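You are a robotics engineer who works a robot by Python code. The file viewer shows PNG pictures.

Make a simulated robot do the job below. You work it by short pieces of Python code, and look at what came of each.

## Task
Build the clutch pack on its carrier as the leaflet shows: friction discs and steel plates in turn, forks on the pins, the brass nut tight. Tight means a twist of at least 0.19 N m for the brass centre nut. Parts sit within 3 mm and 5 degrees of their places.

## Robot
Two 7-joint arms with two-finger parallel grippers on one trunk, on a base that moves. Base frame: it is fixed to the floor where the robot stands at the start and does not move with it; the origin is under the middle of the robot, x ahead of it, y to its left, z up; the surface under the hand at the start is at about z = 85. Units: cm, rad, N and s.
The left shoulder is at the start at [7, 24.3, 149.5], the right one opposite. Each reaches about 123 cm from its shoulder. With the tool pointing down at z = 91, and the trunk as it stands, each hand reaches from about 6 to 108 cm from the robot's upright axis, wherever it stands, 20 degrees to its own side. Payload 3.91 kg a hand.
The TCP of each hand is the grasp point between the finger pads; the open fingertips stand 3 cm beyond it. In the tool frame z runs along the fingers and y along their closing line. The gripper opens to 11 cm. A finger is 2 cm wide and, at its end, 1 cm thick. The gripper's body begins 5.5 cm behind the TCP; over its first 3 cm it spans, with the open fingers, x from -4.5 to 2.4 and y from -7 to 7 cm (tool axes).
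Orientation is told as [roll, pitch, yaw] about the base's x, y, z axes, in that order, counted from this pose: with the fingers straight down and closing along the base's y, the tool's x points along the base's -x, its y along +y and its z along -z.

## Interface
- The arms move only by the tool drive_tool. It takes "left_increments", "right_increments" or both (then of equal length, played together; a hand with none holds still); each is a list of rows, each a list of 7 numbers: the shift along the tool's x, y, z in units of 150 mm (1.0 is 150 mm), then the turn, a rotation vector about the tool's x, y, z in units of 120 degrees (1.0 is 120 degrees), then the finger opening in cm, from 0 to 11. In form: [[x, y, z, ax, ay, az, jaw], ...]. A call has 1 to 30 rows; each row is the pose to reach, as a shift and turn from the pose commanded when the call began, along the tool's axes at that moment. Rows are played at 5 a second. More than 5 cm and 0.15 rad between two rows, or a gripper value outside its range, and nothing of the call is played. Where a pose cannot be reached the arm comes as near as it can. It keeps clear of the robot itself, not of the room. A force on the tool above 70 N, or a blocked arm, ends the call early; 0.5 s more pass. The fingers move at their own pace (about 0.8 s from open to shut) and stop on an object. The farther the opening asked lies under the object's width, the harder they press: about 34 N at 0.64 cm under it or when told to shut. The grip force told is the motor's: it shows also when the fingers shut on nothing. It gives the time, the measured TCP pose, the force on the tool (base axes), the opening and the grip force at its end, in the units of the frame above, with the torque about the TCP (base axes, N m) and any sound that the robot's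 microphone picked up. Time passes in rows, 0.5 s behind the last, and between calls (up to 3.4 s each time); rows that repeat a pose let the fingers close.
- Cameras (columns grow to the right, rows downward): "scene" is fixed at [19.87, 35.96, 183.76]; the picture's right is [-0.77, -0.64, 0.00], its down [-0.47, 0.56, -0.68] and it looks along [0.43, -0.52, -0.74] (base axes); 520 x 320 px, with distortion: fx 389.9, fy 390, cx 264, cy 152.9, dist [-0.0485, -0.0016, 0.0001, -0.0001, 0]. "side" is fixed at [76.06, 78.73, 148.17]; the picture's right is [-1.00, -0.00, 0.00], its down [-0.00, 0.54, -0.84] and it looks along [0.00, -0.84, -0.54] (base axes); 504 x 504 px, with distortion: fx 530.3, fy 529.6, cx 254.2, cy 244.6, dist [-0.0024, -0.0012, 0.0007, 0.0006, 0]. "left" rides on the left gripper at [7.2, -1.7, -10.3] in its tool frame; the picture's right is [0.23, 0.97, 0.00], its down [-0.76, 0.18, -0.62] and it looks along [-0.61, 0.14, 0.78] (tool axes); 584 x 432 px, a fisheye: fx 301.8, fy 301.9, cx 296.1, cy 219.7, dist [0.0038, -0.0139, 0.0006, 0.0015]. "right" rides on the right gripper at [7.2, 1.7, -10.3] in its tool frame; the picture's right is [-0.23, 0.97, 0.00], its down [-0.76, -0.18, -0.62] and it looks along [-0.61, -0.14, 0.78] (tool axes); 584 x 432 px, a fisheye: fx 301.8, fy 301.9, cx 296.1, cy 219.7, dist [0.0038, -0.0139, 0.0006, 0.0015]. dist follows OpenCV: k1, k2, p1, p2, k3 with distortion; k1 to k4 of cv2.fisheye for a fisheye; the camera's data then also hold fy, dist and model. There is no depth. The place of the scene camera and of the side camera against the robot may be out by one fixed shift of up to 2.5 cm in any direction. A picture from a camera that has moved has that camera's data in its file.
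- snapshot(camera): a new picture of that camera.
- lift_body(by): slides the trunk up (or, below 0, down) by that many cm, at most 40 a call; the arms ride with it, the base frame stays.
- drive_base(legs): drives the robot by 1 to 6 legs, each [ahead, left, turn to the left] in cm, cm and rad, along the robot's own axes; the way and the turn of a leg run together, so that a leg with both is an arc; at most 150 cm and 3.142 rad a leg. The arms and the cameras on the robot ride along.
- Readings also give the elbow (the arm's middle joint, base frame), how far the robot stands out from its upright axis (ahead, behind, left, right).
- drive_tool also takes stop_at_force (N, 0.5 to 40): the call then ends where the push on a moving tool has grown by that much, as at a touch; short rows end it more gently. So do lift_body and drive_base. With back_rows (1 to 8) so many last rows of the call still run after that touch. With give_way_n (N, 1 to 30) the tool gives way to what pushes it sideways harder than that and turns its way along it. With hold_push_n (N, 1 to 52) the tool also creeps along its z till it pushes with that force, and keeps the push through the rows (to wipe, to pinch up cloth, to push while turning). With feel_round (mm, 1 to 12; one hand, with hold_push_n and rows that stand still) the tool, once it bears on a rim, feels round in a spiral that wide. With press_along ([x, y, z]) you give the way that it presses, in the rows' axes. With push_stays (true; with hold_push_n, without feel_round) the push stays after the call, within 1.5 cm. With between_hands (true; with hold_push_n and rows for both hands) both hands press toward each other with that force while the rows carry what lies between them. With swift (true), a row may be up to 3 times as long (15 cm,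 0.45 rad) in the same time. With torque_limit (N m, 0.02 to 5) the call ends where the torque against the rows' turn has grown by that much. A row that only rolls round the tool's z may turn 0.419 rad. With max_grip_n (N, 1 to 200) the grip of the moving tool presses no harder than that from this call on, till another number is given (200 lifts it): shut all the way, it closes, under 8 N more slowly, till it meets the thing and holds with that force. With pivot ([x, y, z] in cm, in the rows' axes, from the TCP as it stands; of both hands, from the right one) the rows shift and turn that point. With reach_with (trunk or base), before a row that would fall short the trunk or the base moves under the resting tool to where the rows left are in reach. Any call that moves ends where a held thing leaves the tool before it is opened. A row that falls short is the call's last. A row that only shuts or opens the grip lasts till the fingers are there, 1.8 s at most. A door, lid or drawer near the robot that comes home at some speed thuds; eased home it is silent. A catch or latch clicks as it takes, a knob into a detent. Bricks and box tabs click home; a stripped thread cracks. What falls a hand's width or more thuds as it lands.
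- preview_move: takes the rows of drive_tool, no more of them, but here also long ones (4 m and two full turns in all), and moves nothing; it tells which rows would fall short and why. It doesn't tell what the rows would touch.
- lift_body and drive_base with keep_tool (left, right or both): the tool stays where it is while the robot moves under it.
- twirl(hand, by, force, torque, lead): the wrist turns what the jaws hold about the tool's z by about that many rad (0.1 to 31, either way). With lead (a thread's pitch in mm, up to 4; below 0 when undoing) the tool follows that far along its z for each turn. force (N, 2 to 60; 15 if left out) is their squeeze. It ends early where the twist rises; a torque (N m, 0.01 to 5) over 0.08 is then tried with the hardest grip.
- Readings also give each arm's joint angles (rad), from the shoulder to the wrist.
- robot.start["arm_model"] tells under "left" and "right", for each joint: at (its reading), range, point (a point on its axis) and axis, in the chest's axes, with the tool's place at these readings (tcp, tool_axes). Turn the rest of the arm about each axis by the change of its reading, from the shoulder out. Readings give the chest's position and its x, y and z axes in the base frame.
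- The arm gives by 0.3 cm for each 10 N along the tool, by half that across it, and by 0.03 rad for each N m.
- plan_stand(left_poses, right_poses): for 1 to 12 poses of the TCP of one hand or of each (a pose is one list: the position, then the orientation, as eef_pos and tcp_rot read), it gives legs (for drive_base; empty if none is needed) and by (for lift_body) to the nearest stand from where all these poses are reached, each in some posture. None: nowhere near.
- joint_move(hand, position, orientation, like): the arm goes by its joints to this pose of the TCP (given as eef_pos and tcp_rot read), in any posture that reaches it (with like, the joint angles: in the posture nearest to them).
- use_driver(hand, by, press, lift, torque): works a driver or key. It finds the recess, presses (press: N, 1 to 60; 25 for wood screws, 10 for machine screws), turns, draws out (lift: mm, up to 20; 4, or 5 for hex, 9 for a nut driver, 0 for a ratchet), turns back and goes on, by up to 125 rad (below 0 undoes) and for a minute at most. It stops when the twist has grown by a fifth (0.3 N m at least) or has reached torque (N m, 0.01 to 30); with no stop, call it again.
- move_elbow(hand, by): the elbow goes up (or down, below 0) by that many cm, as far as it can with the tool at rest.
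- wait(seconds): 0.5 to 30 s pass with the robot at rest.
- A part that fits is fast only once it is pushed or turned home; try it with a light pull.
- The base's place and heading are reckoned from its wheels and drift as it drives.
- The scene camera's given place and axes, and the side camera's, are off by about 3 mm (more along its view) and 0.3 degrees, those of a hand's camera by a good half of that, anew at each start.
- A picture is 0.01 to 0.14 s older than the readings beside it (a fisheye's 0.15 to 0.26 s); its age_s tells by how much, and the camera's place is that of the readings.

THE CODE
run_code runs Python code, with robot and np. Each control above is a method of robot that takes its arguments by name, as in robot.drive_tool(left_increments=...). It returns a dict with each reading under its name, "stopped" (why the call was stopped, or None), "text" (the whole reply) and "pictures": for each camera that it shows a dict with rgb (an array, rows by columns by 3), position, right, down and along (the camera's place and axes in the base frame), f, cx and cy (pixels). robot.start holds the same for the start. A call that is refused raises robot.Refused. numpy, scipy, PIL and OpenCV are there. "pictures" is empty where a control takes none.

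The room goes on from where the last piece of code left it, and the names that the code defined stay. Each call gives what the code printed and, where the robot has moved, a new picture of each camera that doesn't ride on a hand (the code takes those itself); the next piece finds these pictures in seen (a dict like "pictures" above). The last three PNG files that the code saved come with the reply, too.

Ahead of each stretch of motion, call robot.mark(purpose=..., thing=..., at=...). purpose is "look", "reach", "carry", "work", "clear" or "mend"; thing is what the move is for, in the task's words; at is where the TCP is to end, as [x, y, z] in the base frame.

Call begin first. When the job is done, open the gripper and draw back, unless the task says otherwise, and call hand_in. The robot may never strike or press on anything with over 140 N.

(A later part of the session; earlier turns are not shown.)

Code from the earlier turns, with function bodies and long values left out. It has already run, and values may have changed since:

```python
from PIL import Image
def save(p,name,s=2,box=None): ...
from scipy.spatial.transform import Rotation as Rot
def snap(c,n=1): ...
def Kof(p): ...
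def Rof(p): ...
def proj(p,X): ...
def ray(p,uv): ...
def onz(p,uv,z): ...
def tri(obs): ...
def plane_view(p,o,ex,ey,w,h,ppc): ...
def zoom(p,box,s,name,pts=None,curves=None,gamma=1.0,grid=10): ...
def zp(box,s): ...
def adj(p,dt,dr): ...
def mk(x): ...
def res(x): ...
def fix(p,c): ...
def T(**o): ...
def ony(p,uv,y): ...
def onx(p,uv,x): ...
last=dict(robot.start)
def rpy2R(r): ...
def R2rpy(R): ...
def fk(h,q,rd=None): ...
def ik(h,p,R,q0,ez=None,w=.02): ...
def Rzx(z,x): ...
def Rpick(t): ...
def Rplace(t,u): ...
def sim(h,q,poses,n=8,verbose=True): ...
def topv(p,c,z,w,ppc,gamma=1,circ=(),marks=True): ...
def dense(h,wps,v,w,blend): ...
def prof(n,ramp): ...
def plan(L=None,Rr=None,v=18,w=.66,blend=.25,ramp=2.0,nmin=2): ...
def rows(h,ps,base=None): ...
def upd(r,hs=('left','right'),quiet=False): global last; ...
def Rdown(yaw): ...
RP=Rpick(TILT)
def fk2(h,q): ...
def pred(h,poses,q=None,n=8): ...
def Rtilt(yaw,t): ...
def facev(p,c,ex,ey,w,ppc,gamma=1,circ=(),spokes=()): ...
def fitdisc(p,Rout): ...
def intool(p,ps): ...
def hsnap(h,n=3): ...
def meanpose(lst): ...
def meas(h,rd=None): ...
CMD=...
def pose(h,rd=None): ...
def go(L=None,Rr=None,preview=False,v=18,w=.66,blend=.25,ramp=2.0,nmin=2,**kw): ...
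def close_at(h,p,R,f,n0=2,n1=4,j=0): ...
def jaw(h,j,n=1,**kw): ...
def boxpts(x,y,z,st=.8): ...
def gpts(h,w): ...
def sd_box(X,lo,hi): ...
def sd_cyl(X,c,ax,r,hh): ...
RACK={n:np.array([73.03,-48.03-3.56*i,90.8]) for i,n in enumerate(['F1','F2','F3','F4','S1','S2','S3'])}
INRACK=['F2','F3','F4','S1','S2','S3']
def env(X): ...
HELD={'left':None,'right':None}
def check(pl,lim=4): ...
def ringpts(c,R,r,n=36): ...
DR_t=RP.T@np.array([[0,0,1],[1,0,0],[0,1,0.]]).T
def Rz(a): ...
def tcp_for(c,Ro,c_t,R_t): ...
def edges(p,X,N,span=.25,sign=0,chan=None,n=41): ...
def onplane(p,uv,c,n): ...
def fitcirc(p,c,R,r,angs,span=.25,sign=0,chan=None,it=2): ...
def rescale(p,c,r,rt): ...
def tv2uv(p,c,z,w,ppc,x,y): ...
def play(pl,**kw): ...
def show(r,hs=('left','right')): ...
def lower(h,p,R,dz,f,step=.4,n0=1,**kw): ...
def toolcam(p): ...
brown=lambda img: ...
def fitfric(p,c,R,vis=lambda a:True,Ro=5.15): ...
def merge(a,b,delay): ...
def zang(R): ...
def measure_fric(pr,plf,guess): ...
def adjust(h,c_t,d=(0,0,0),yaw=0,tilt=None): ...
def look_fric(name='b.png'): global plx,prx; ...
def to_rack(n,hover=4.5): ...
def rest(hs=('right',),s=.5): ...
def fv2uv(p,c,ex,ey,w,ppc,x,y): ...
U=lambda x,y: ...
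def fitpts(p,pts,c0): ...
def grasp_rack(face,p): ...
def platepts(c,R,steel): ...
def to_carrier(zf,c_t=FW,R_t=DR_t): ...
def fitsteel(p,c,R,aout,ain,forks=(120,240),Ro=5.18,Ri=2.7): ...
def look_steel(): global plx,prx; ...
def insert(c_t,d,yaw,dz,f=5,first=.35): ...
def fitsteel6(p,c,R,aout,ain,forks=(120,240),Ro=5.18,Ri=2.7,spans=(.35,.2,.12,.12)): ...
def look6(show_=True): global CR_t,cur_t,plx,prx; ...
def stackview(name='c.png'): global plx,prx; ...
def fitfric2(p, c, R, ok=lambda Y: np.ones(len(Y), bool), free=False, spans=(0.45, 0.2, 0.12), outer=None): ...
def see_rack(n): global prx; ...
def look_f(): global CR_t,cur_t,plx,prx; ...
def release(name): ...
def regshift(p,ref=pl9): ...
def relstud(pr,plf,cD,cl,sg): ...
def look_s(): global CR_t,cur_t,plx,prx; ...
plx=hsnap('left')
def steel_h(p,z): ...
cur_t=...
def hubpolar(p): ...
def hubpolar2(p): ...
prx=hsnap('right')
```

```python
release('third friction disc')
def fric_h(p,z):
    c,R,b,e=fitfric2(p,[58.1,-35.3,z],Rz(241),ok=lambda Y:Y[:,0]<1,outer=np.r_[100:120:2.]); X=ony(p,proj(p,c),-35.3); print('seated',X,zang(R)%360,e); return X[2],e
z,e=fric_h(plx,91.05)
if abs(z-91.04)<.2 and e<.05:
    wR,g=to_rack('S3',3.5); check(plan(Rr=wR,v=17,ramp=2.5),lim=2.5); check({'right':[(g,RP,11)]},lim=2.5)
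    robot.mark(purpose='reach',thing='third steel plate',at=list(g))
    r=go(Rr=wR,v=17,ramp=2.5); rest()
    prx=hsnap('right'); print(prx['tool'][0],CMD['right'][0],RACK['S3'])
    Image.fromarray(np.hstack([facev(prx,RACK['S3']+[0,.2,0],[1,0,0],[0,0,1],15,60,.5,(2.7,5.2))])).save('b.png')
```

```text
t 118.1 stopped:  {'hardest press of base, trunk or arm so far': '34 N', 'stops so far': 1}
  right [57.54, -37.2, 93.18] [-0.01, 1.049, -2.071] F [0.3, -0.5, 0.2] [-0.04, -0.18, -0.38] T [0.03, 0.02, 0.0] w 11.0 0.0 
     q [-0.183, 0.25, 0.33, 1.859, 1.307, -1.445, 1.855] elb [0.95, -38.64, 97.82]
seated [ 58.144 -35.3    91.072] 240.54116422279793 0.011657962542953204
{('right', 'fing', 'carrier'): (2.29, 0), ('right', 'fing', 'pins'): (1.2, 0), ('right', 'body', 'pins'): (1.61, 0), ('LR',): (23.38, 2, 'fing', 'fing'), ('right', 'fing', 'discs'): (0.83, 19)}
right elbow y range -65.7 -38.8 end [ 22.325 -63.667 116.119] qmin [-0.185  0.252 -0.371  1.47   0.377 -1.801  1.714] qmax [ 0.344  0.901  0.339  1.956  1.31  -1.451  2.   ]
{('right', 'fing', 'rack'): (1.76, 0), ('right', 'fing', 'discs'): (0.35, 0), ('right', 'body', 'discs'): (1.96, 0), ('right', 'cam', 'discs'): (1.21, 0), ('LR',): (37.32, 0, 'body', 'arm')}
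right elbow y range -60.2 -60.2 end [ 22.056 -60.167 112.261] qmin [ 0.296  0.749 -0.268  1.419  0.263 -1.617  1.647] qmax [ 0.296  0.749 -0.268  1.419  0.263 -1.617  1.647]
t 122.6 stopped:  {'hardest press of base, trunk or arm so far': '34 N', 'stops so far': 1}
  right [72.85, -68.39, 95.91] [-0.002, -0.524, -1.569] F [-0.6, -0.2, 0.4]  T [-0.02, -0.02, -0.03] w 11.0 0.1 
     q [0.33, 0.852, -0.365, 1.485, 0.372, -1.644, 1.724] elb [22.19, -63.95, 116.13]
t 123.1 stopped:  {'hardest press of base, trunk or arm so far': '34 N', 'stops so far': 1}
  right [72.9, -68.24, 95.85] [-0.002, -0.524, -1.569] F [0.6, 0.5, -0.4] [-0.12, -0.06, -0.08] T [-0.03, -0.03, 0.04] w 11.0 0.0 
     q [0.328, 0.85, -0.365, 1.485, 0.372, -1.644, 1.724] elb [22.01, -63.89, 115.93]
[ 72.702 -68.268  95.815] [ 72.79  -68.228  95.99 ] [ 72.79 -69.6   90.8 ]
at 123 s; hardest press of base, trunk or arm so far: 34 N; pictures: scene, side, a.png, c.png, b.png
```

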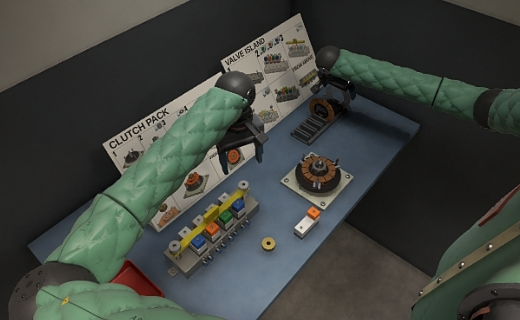

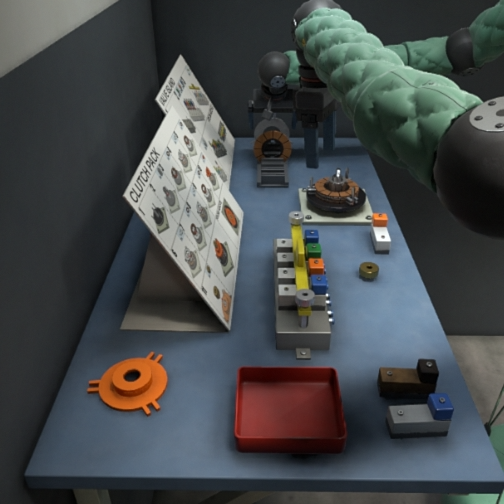

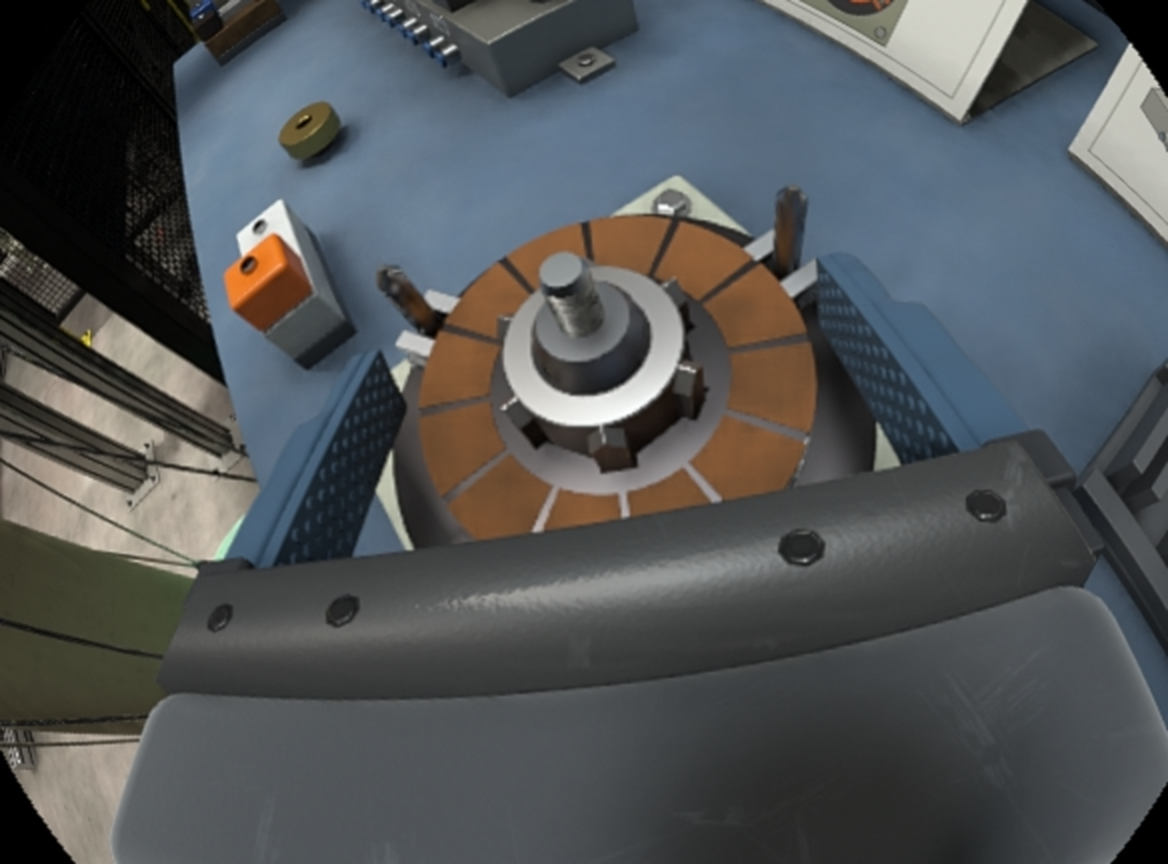

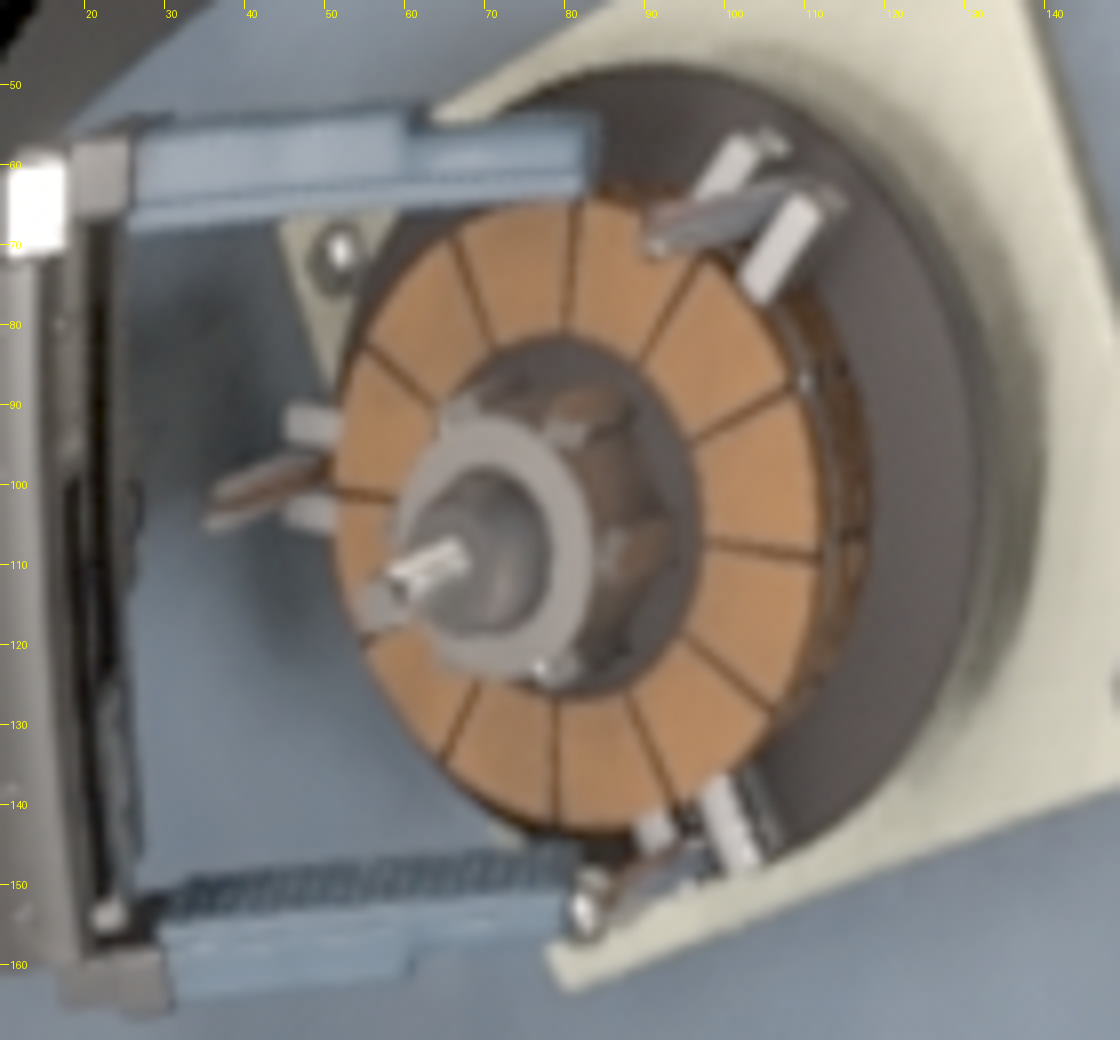

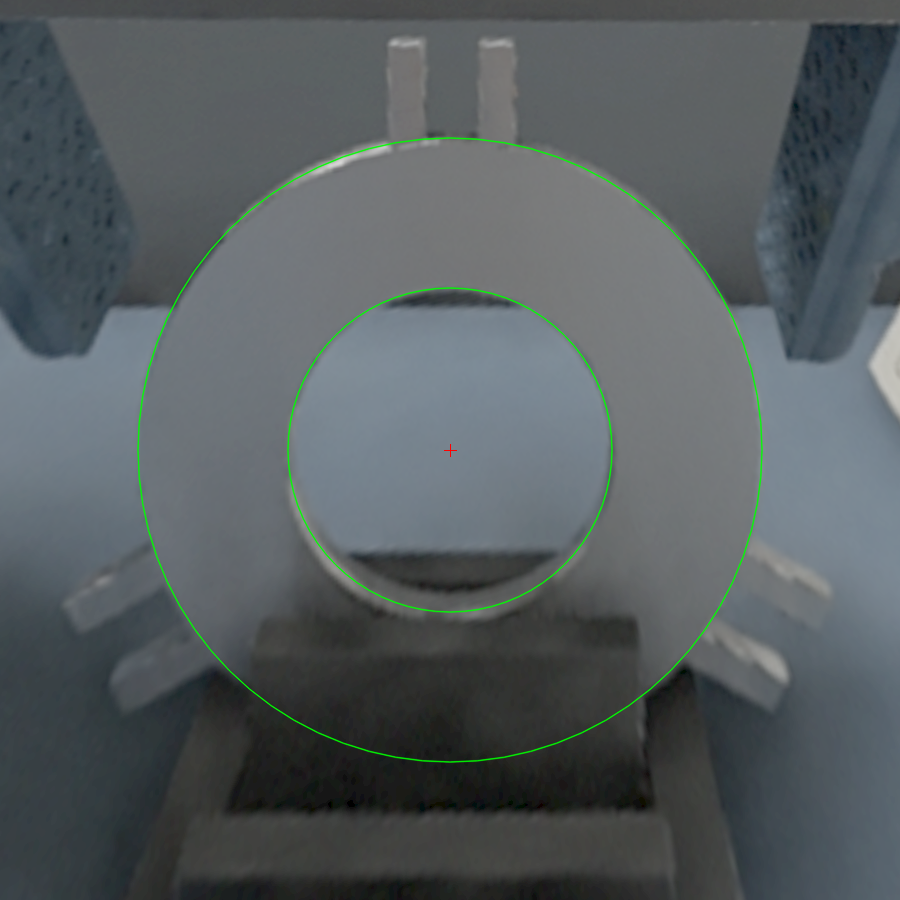

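```python
FW=np.array([-.12,-.068,1.98]); ALN=(np.array([58.14,-35.49,0]),)
if grasp_rack([72.79,-69.33,90.8],prx) and 10<last['right_width']<10.5:
    INRACK.remove('S3'); HELD['right']=platepts(FW-.17*DR_t[:,2],DR_t,True)
    prx=hsnap('right'); pt,Rt=prx['tool']; save(prx,'a.png')
    cur_t=FW.copy(); CR_t=DR_t.copy()
    wR=to_carrier(94.25,cur_t); check(plan(Rr=wR,v=15,ramp=3),lim=2.5)
    robot.mark(purpose='carry',thing='third steel plate',at=list(wR[-1][0]-[0,0,1.7]))
    r=go(Rr=wR,v=15,ramp=3); rest()
    dh,ds,RD=look_s()
```

```text
delta [ 0.156  0.032 -3.361]
t 125.3 stopped:  {'hardest press of base, trunk or arm so far': '34 N', 'stops so far': 1}
  right [72.99, -68.3, 92.7] [-0.001, -0.524, -1.569] F [-0.3, 0.6, 0.1]  T [-0.01, -0.02, 0.02] w 11.0 0.1 
     q [0.328, 0.827, -0.389, 1.431, 0.354, -1.592, 1.733] elb [22.34, -62.95, 114.73]
t 127.3 stopped:  {'hardest press of base, trunk or arm so far': '34 N', 'stops so far': 1}
  right [73.05, -68.33, 92.76] [-0.002, -0.521, -1.575] F [0.7, 0.2, -1.0] [-0.1, -0.6, 0.06] T [0.0, 0.02, 0.0] w 10.31 30.8 
     q [0.33, 0.827, -0.386, 1.431, 0.356, -1.599, 1.737] elb [22.71, -62.99, 115.02]
{('right', 'fing', 'rack'): (2.12, 0), ('right', 'cam', 'discs'): (1.75, 0), ('right', 'held', 'table'): (0.86, 0), ('right', 'held', 'rack'): (-1.54, 0), ('LR',): (20.38, 19, 'fing', 'held'), ('right', 'held', 'pins'): (0.7, 22), ('right', 'fing', 'pins'): (1.57, 22)}
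right elbow y range -66.0 -37.1 end [  0.905 -37.087  97.297] qmin [-0.182  0.215 -0.386  1.44   0.362 -1.788  1.711] qmax [ 0.358  0.901  0.391  1.974  1.294 -1.477  2.013]
t 133.0 stopped:  {'hardest press of base, trunk or arm so far': '34 N', 'stops so far': 1}
  right [57.38, -37.04, 95.43] [-0.006, 1.044, -2.099] F [0.8, 0.1, -2.6]  T [-0.02, 0.02, 0.0] w 10.31 30.8 
     q [-0.188, 0.237, 0.346, 1.913, 1.283, -1.445, 1.911] elb [0.55, -38.18, 97.68]
t 133.5 stopped:  {'hardest press of base, trunk or arm so far': '34 N', 'stops so far': 1}
  right [57.43, -37.05, 95.42] [-0.006, 1.044, -2.099] F [-1.4, -0.3, -1.9] [0.26, -0.17, -2.45] T [-0.01, 0.01, 0.0] w 10.31 30.7 
     q [-0.188, 0.239, 0.346, 1.913, 1.283, -1.445, 1.911] elb [0.6, -38.07, 97.76]
plate [ 58.186 -35.424  94.249] [ 0.008 -0.011  1.   ] 240.00914245764102 0.012 in tool [-0.11  -0.058  2.057] [-0.563  0.614  0.096]
hub [ 58.252 -35.465  92.858] 0.011 hub-plate [ 0.065 -0.041 -1.392]
left [ 58.12  -35.278  94.175] [ 0.024 -0.014  1.   ] 239.6572439678531 0.030003618222718464
stud r 0.422 res [array([ 0.1, -0.1]), array([-0., -0.])] stud [ 58.241 -35.484  95.566] stud-disc [ 0.055 -0.06   1.317]
cmd face [ 58.184 -35.433  94.22 ]
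at 133 s; hardest press of base, trunk or arm so far: 34 N; pictures: scene, side, a.png, b.png
```

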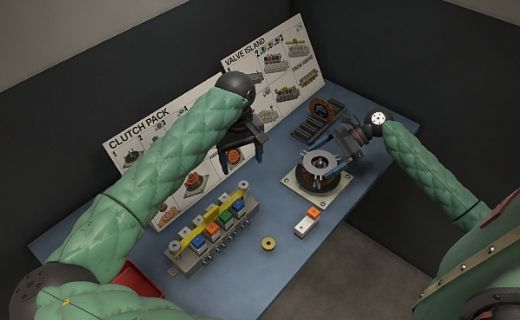

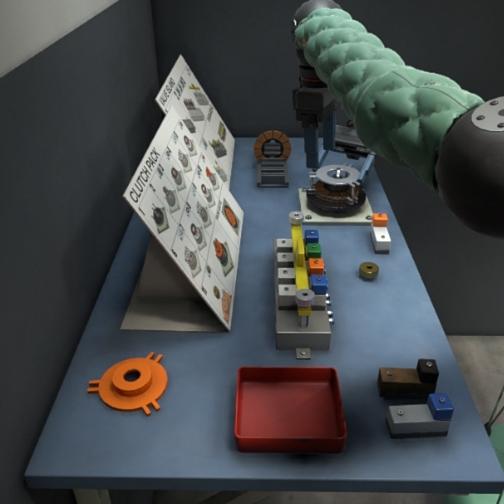

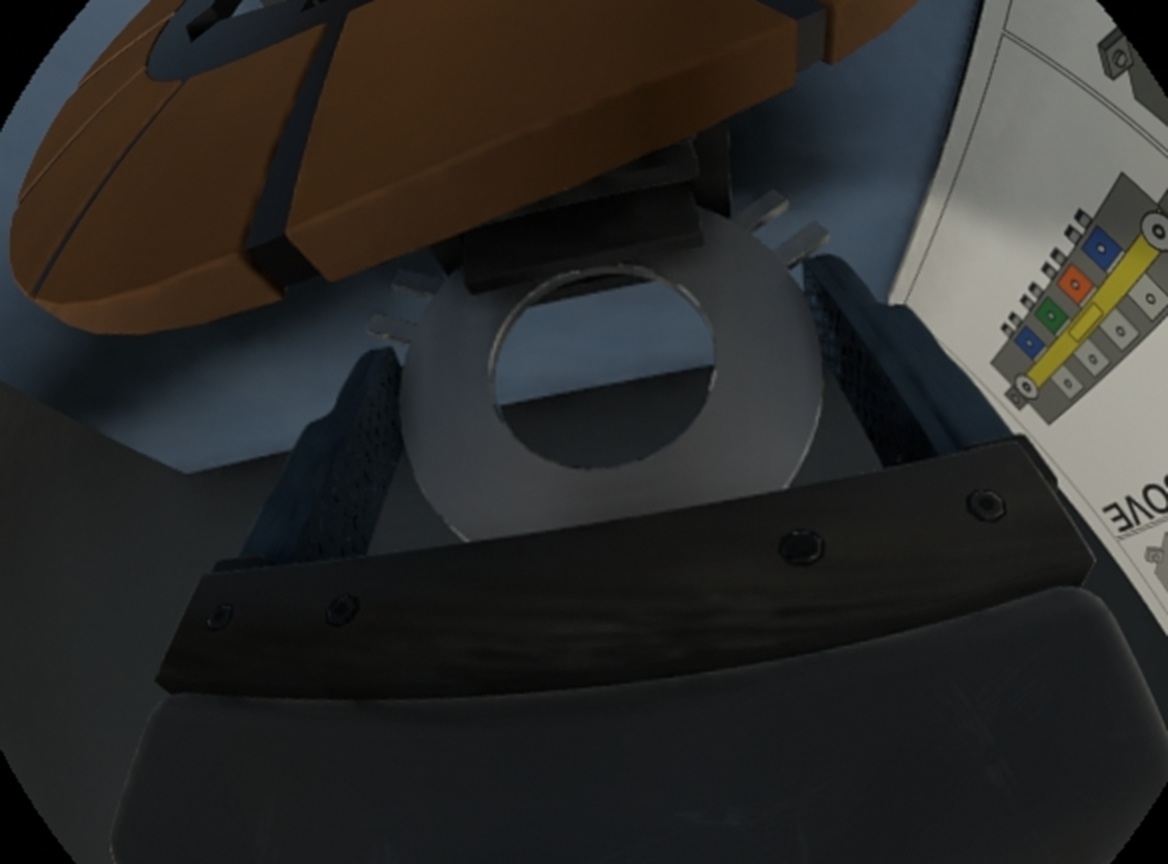

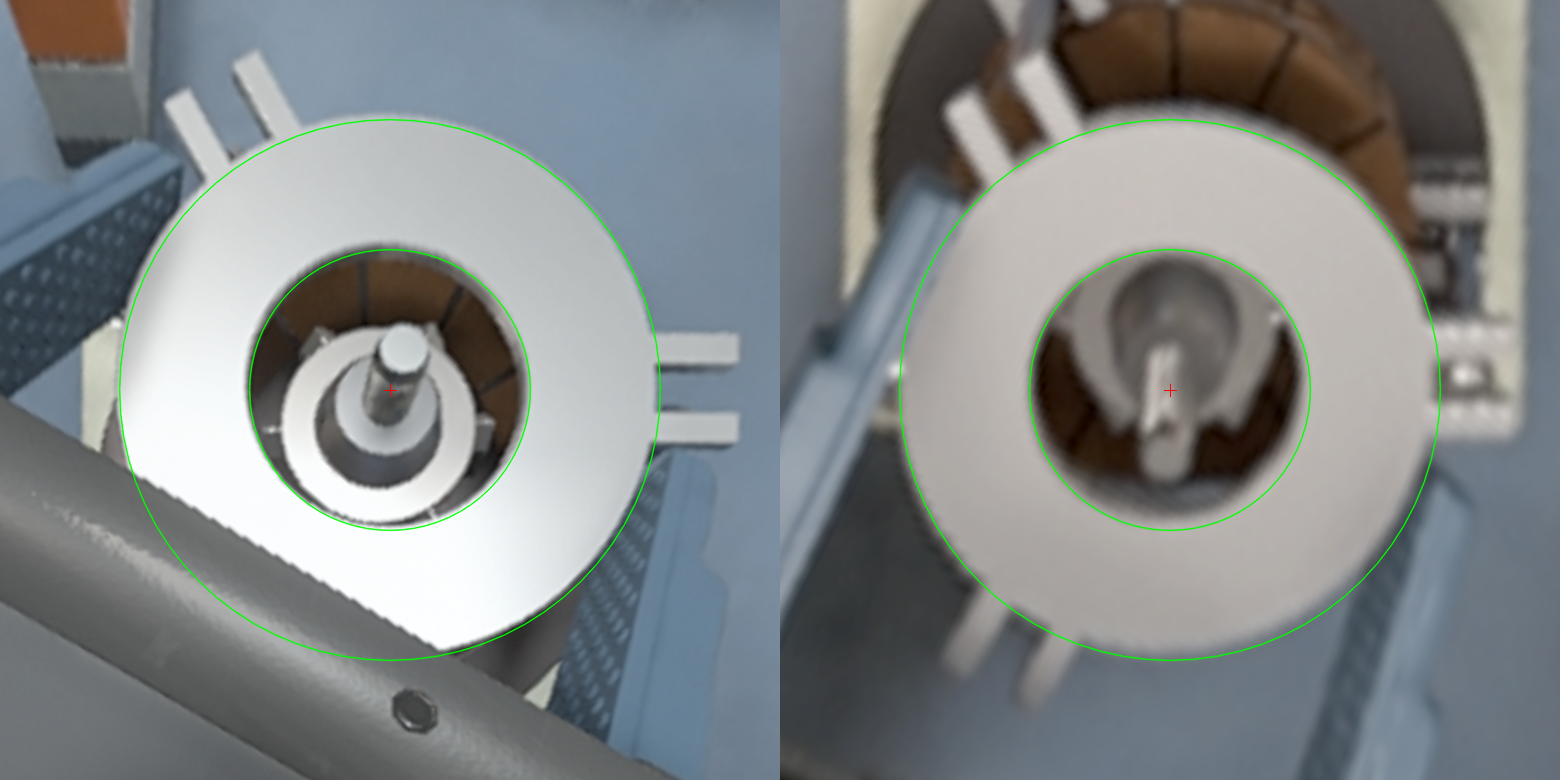

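```python
r=insert(cur_t,(.01,-.04),-.1,1.78,f=5,first=.15)
prx=hsnap('right'); save(prx,'a.png'); plx=hsnap('left'); zoom(plx,(10,40,150,170),8,'c.png',gamma=.6)
```

```text
t 135.0 stopped:  {'hardest press of base, trunk or arm so far': '34 N', 'stops so far': 1}
  right [57.58, -37.02, 93.74] [-0.006, 1.044, -2.099] F [0.2, -1.1, -3.1]  T [-0.03, 0.03, -0.01] w 10.31 30.7 
     q [-0.188, 0.234, 0.34, 1.883, 1.283, -1.433, 1.881] elb [0.58, -37.79, 97.31]
at 135 s; hardest press of base, trunk or arm so far: 34 N; pictures: scene, side, a.png, c.png
```

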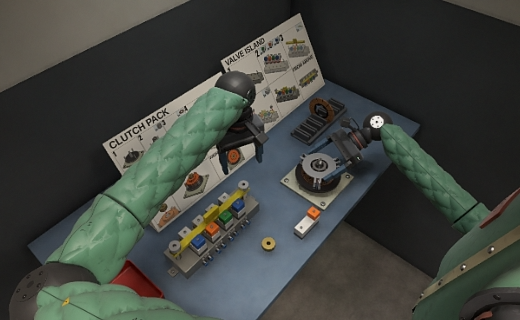

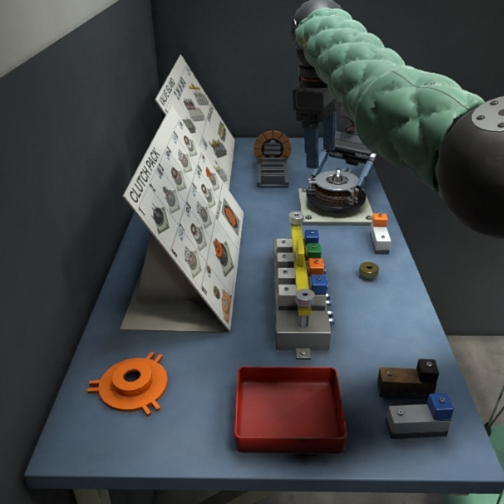

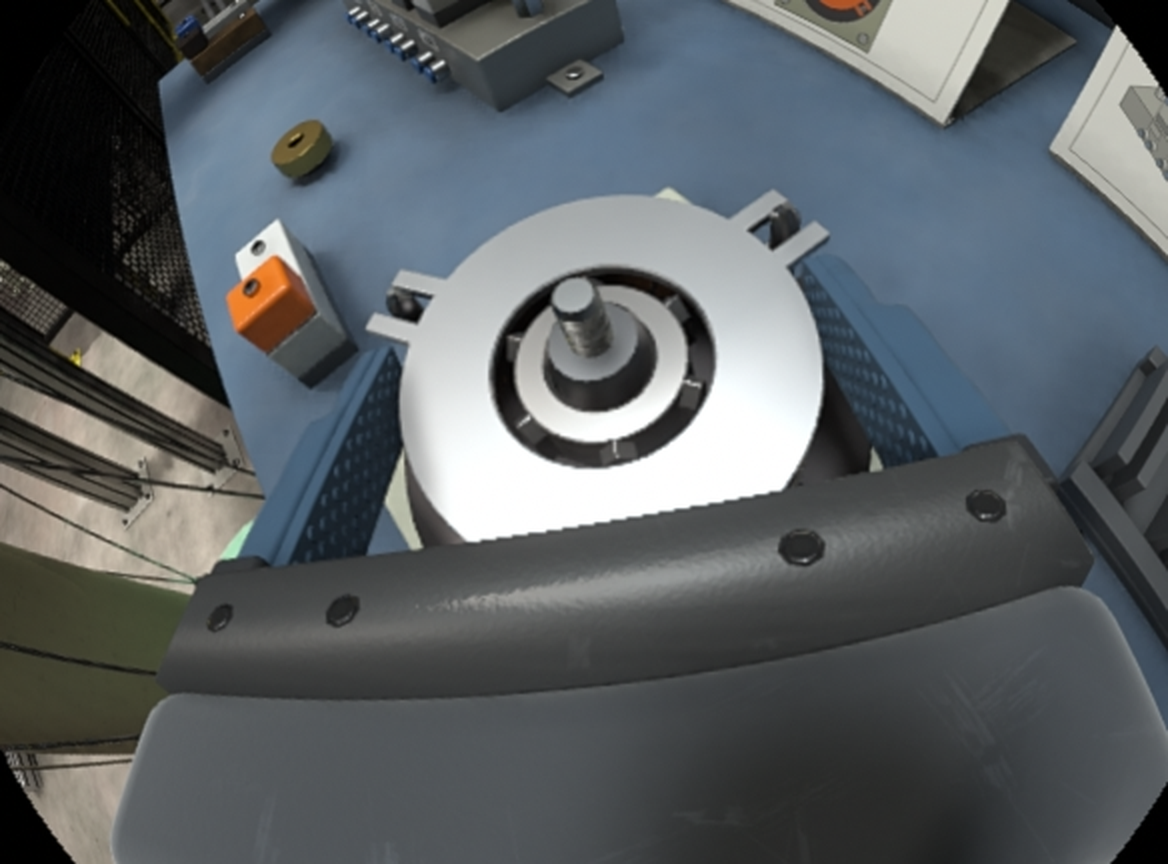

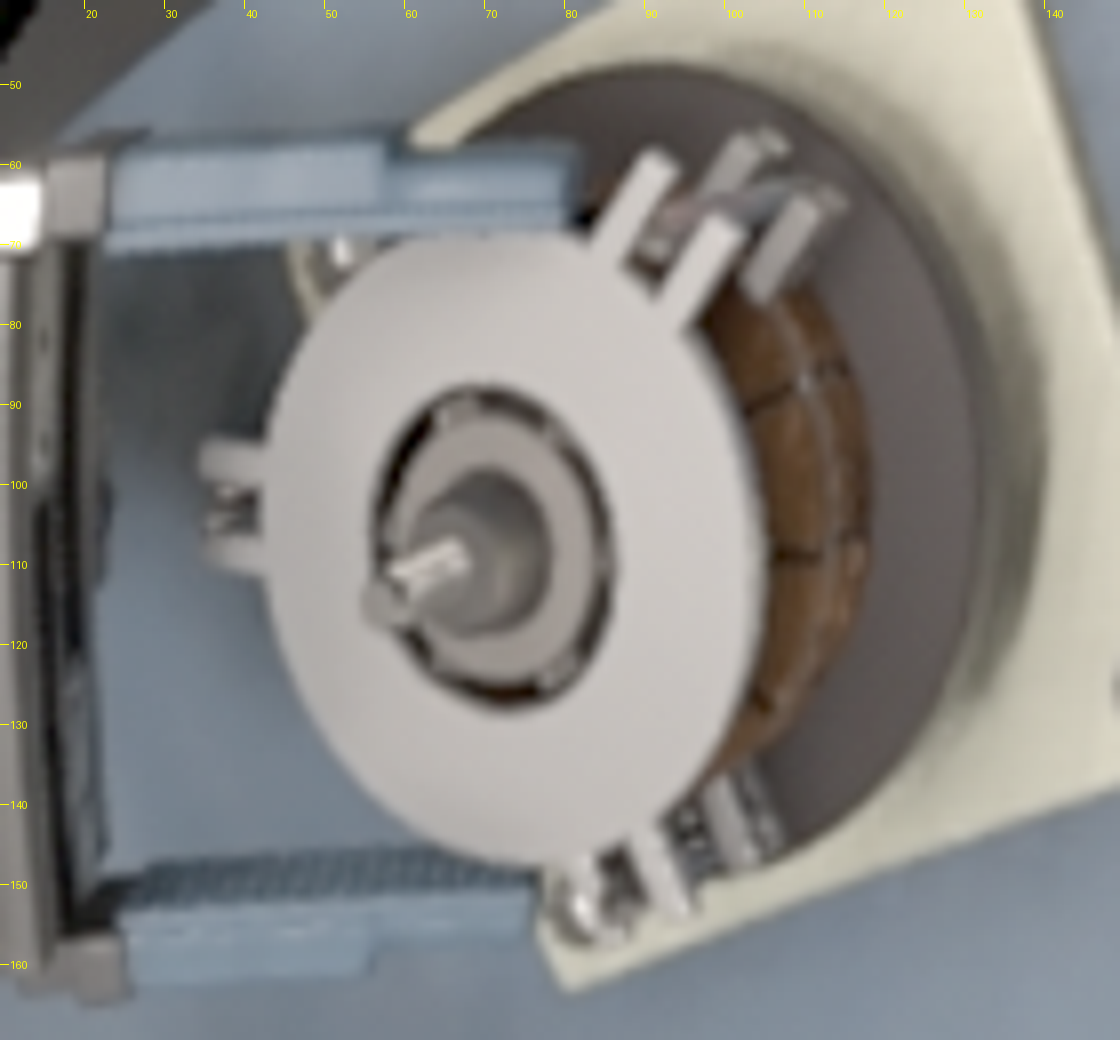

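```python
release('third steel plate')
cl,Rl,e=fitsteel6(plx,[58.2,-35.3,91.4],Rz(240),np.r_[35:85:3.,-55:-14:3.,135:226:3.],np.r_[120:270:4.],forks=(240,0)); X=ony(plx,proj(plx,cl),-35.3); print('seated',X,Rl[:,2],zang(Rl)%360,e)
Image.fromarray(hubpolar2(prx)).save('a.png')
if abs(X[2]-91.44)<.22 and e<.06 and np.hypot(*Rl[:2,2])<.04:
    FW=np.array([-.2,-.068,2.1]); ct=FW-.2*DR_t[:,2]; ct[1]=0
    wR,g=to_rack('F4',3.5); check(plan(Rr=wR,v=17,ramp=2.5),lim=2.5)
    robot.mark(purpose='reach',thing='fourth friction disc',at=list(g))
    r=go(Rr=wR,v=17,ramp=2.5); rest()
    cF=see_rack('F4')
```

```text
t 135.8 stopped:  {'hardest press of base, trunk or arm so far': '34 N', 'stops so far': 1}
  right [57.53, -37.03, 93.73] [-0.008, 1.046, -2.103] F [-0.1, 1.0, 0.5] [-0.21, 0.01, -1.18] T [0.01, 0.01, 0.01] w 11.0 0.0 
     q [-0.188, 0.234, 0.342, 1.883, 1.283, -1.433, 1.883] elb [0.58, -37.79, 97.31]
seated [ 58.196 -35.3    91.495] [ 0.013 -0.007  1.   ] 239.13803108175406 0.042166535420716245
{('right', 'fing', 'pins'): (1.17, 0), ('right', 'body', 'pins'): (1.78, 0), ('LR',): (22.26, 8, 'body', 'cam'), ('right', 'fing', 'carrier'): (2.29, 4), ('right', 'fing', 'discs'): (0.85, 19)}
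right elbow y range -62.8 -38.1 end [ 23.903 -61.092 113.822] qmin [-0.188  0.237 -0.45   1.586  0.341 -1.917  1.83 ] qmax [ 0.375  0.822  0.348  1.975  1.29  -1.442  2.047]
t 140.2 stopped:  {'hardest press of base, trunk or arm so far': '34 N', 'stops so far': 1}
  right [72.97, -57.26, 96.14] [-0.006, -0.519, -1.57] F [-0.6, -0.5, 0.1]  T [-0.02, 0.01, 0.06] w 11.0 0.0 
     q [0.354, 0.782, -0.445, 1.599, 0.339, -1.772, 1.843] elb [24.02, -61.04, 113.61]
t 140.7 stopped:  {'hardest press of base, trunk or arm so far': '34 N', 'stops so far': 1}
  right [72.96, -57.27, 96.15] [-0.004, -0.519, -1.57] F [0.5, 1.2, -0.4] [0.06, 0.22, -0.27] T [0.01, 0.01, -0.01] w 11.0 0.0 
     q [0.354, 0.782, -0.445, 1.599, 0.339, -1.772, 1.843] elb [24.02, -61.04, 113.61]
face [ 72.964 -58.854  90.722] [-0.353  0.241  0.033] 0.02761500984728559 0.008644019348233545 tool [ 72.933 -57.418  96.158] [ 72.895 -57.377  96.019]
at 141 s; hardest press of base, trunk or arm so far: 34 N; pictures: scene, side, c.png, a.png, b.png
```

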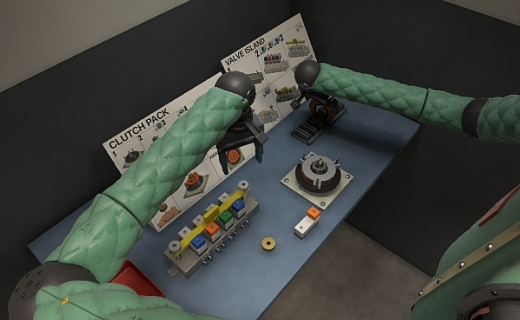

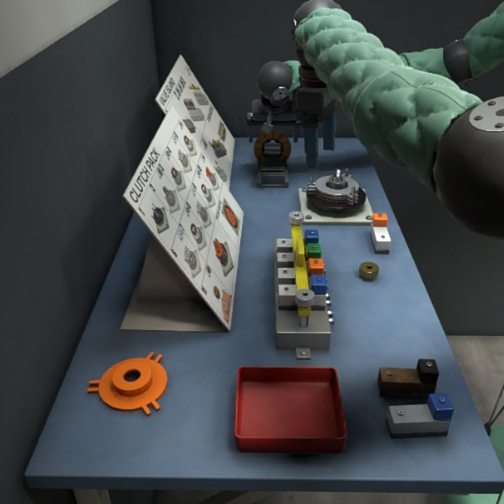

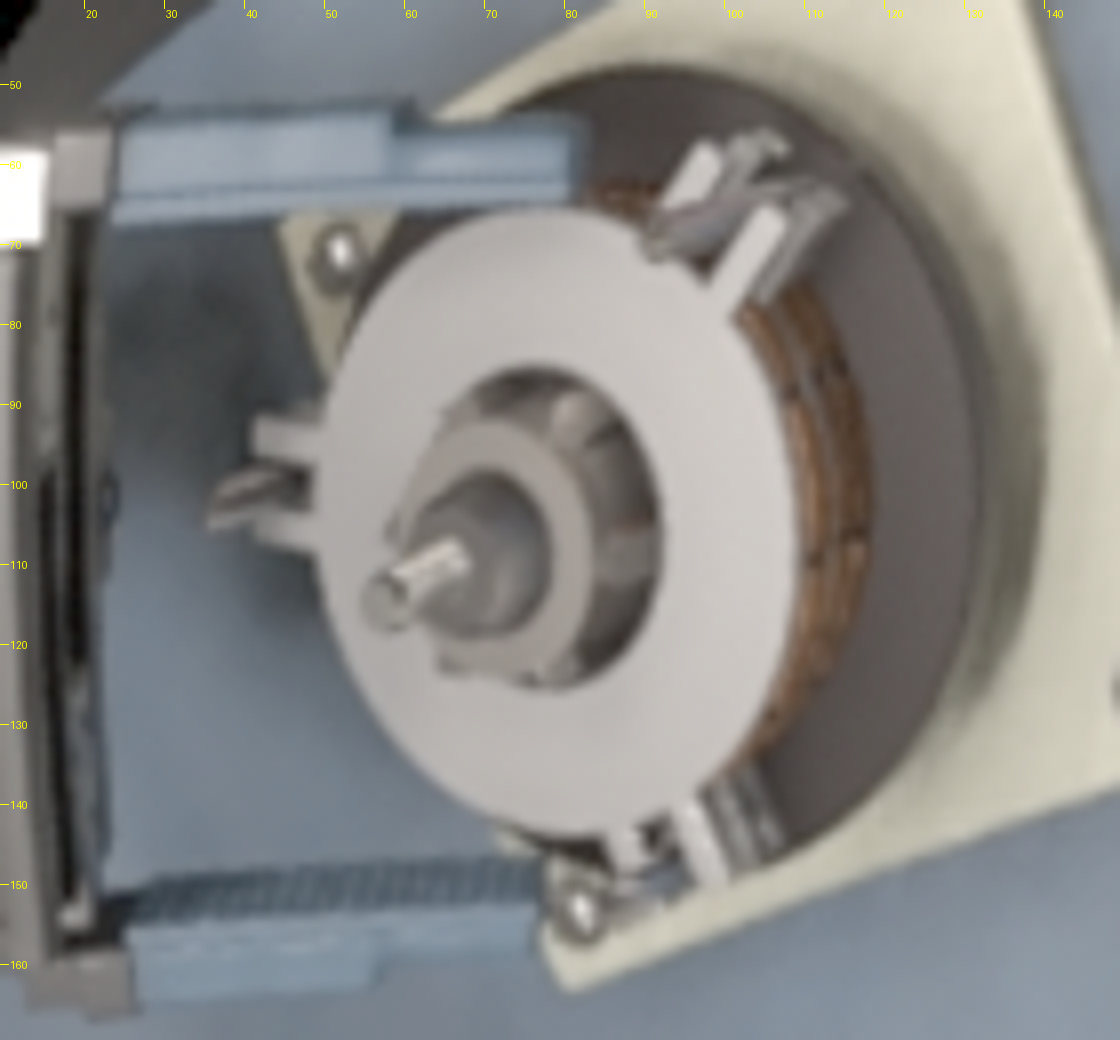

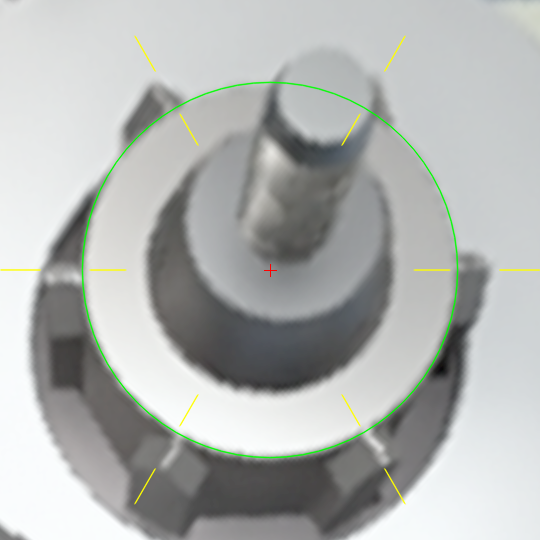

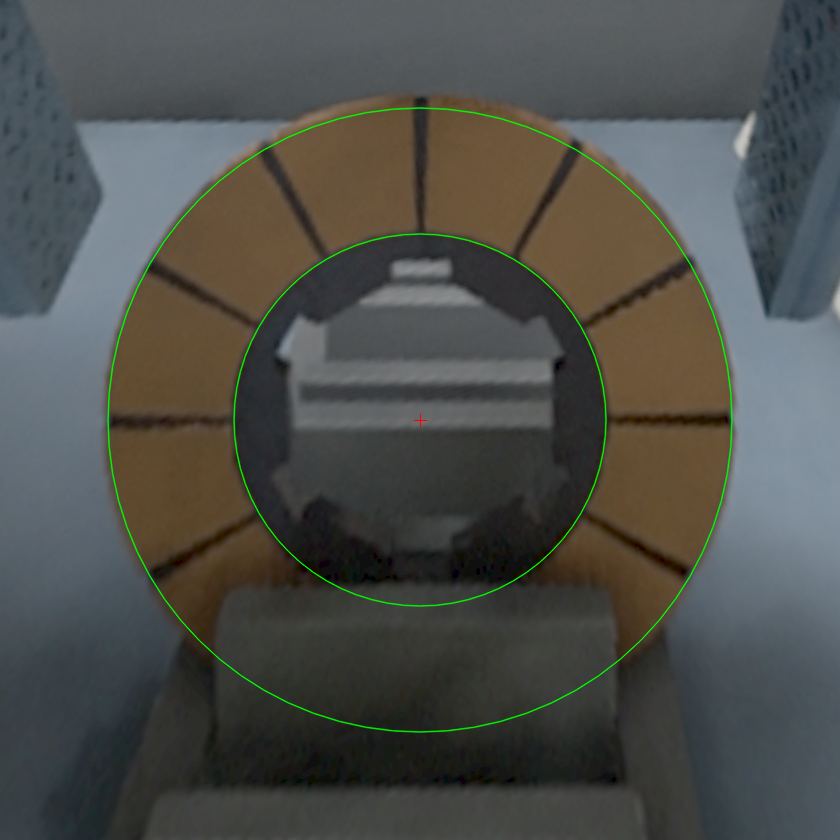

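```python
def to_carrier(zf,c_t=FW,R_t=DR_t,ang=240.2):
    p,R=CMD['right']; pT,RT=tcp_for([ALN[0][0],ALN[0][1],zf],Rz(ang),c_t,R_t)
    return [(p+[0,0,10],R),(pT+[1,-3,101.5-pT[2]],RT),(pT+[0,0,99-pT[2]],RT),(pT,RT)]
ALN=(np.array([58.16,-35.49,0]),)
if grasp_rack([72.94,-58.70,90.85],prx) and 10<last['right_width']<10.5:
    INRACK.remove('F4'); HELD['right']=platepts(FW-.2*DR_t[:,2],DR_t,False)
    prx=hsnap('right'); pt,Rt=prx['tool']
    c,R,b,e=fitfric2(prx,pt+Rt@FW,Rt@DR_t,ok=lambda Y:(Y[:,0]<3.5)&(Y[:,0]>-2.3),free=True); print('in tool',Rt.T@(c-pt),np.degrees(Rot.from_matrix(DR_t.T@Rt.T@R).as_rotvec()),e)
    cur_t=Rt.T@(c-pt)+[.085,.017,-.13]; CR_t=DR_t.copy(); assert np.linalg.norm(cur_t-FW)<.4
    wR=to_carrier(93.55,cur_t,ang=241.0); check(plan(Rr=wR,v=15,ramp=3),lim=2.5)
    robot.mark(purpose='carry',thing='fourth friction disc',at=list(wR[-1][0]-[0,0,1]))
    r=go(Rr=wR,v=15,ramp=3); rest()
    dh,ds,RD=look_f()
```

```text
delta [ 0.075 -0.058 -3.589]
t 142.7 stopped:  {'hardest press of base, trunk or arm so far': '34 N', 'stops so far': 1}
  right [73.0, -57.62, 92.68] [-0.004, -0.519, -1.57] F [0.4, 0.0, -0.7]  T [0.03, 0.01, 0.02] w 11.0 0.1 
     q [0.346, 0.764, -0.466, 1.545, 0.321, -1.716, 1.852] elb [23.56, -60.68, 112.81]
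t 143.8 stopped:  {'hardest press of base, trunk or arm so far': '34 N', 'stops so far': 1}
  right [73.01, -57.6, 92.67] [0.001, -0.526, -1.572] F [-0.2, -0.1, 0.2] [-0.16, -0.22, 0.3] T [-0.02, 0.0, 0.03] w 10.25 30.0 
     q [0.346, 0.764, -0.468, 1.546, 0.316, -1.714, 1.854] elb [23.89, -60.38, 112.91]
in tool [-0.116 -0.091  2.226] [-0.174  0.024 -0.133] 0.01015738044072867
{('right', 'fing', 'rack'): (1.95, 0), ('right', 'held', 'table'): (0.6, 0), ('right', 'held', 'rack'): (-1.5, 0), ('LR',): (20.72, 18, 'fing', 'held'), ('right', 'fing', 'pins'): (1.27, 21), ('right', 'held', 'pins'): (0.4, 21), ('right', 'body', 'pins'): (2.16, 21)}
right elbow y range -62.2 -37.7 end [  0.867 -37.657  97.543] qmin [-0.183  0.23  -0.467  1.549  0.323 -1.848  1.834] qmax [ 0.373  0.809  0.377  1.963  1.308 -1.468  2.013]
t 148.5 stopped:  {'hardest press of base, trunk or arm so far': '34 N', 'stops so far': 1}
  right [57.58, -37.32, 94.85] [-0.002, 1.049, -2.084] F [-0.2, 0.5, -0.7]  T [-0.03, 0.01, -0.01] w 10.25 30.3 
     q [-0.187, 0.257, 0.333, 1.89, 1.304, -1.436, 1.892] elb [0.77, -39.3, 97.9]
t 149.0 stopped:  {'hardest press of base, trunk or arm so far': '34 N', 'stops so far': 1}
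  right [57.59, -37.31, 94.89] [-0.005, 1.045, -2.083] F [-0.3, 0.9, -1.5] [-0.14, -0.16, -0.9] T [0.01, -0.05, 0.01] w 10.25 30.4 
     q [-0.187, 0.258, 0.333, 1.89, 1.304, -1.438, 1.892] elb [0.77, -39.3, 97.9]
disc [ 58.444 -35.603  93.833] [0.004 0.    1.   ] 240.78526466857875 0.016 0.014 in tool [-0.026 -0.071  2.075] [-0.072  0.01  -0.117]
hub [ 58.333 -35.426  92.84 ] 0.006 hub-disc [-0.111  0.177 -0.993]
left [ 58.268 -36.097  92.96 ] [ 0.006 -0.019  1.   ] 240.17727406055928 0.019317587891093238
stud r 0.421 res [array([ 0.3, -0.2]), array([-0. , -0.1])] stud [ 58.312 -35.493  95.641] stud-disc [-0.132  0.11   1.808]
cmd face [ 58.155 -35.505  93.566]
at 149 s; hardest press of base, trunk or arm so far: 34 N; pictures: scene, side, b.png
```

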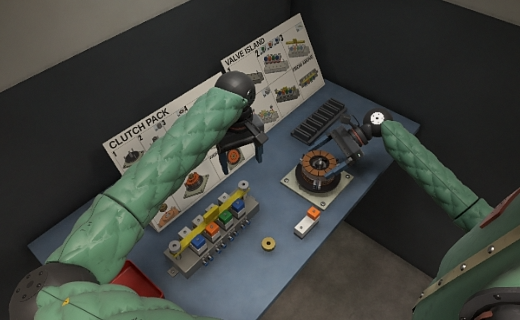

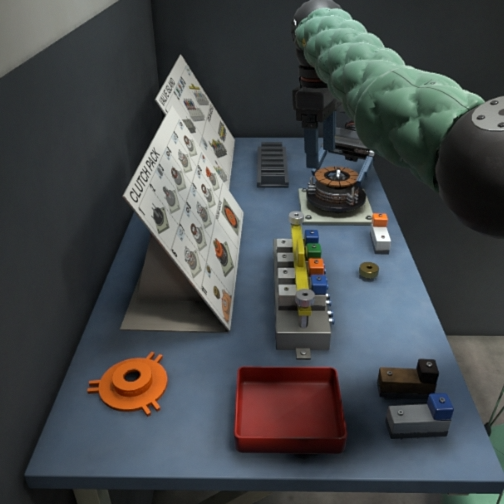

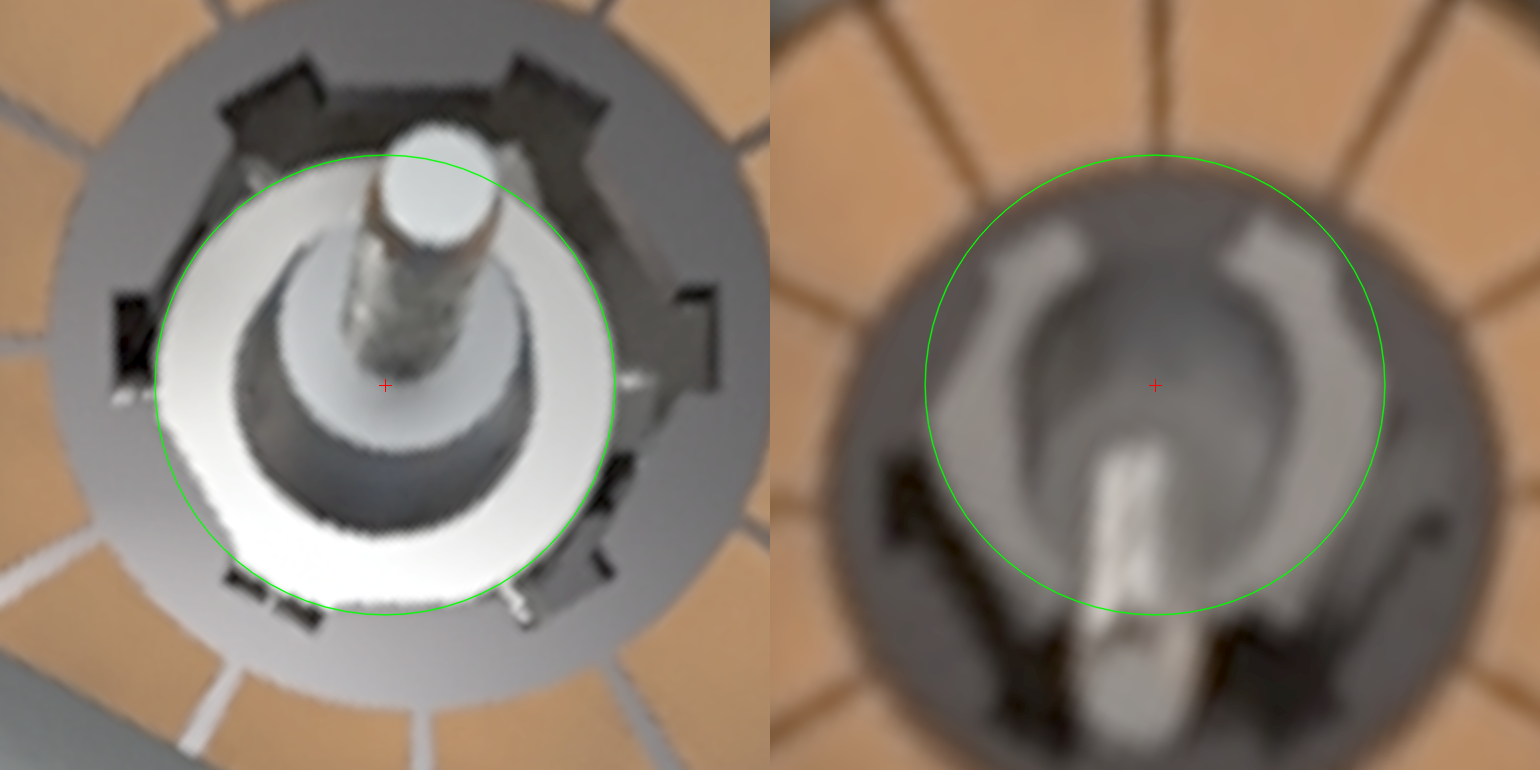

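```python
r=go(Rr=[adjust('right',cur_t,(-.06,.07,-.35),.3)],v=2); rest()
dh,ds,RD=look_f()
```

```text
t 149.9 stopped:  {'hardest press of base, trunk or arm so far': '34 N', 'stops so far': 1}
  right [57.34, -37.02, 94.42] [-0.005, 1.045, -2.083] F [-0.2, 1.5, -0.1]  T [-0.04, 0.03, -0.03] w 10.25 30.3 
     q [-0.19, 0.255, 0.332, 1.887, 1.302, -1.433, 1.885] elb [0.61, -38.92, 97.92]
t 150.4 stopped:  {'hardest press of base, trunk or arm so far': '34 N', 'stops so far': 1}
  right [57.34, -37.03, 94.42] [-0.005, 1.045, -2.083] F [0.6, 0.3, -1.1] [-0.15, 0.09, -1.46] T [-0.02, 0.0, 0.0] w 10.25 30.3 
     q [-0.19, 0.255, 0.332, 1.887, 1.302, -1.433, 1.885] elb [0.61, -38.92, 97.92]
disc [ 58.249 -35.584  93.283] [0.002 0.002 1.   ] 240.7229481627091 0.016 0.012 in tool [-0.025 -0.073  2.076] [-0.005  0.022 -0.138]
hub [ 58.263 -35.538  92.772] 0.012 hub-disc [ 0.014  0.047 -0.511]
left [ 58.12  -35.936  92.587] [ 0.003 -0.014  1.   ] 240.09791880680717 0.018271635086713936
stud r 0.418 res [array([ 0.4, -0.2]), array([-0. , -0.2])] stud [ 58.254 -35.574  95.527] stud-disc [0.005 0.01  2.243]
cmd face [ 58.094 -35.433  93.216]
at 150 s; hardest press of base, trunk or arm so far: 34 N; pictures: scene, side, b.png
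```

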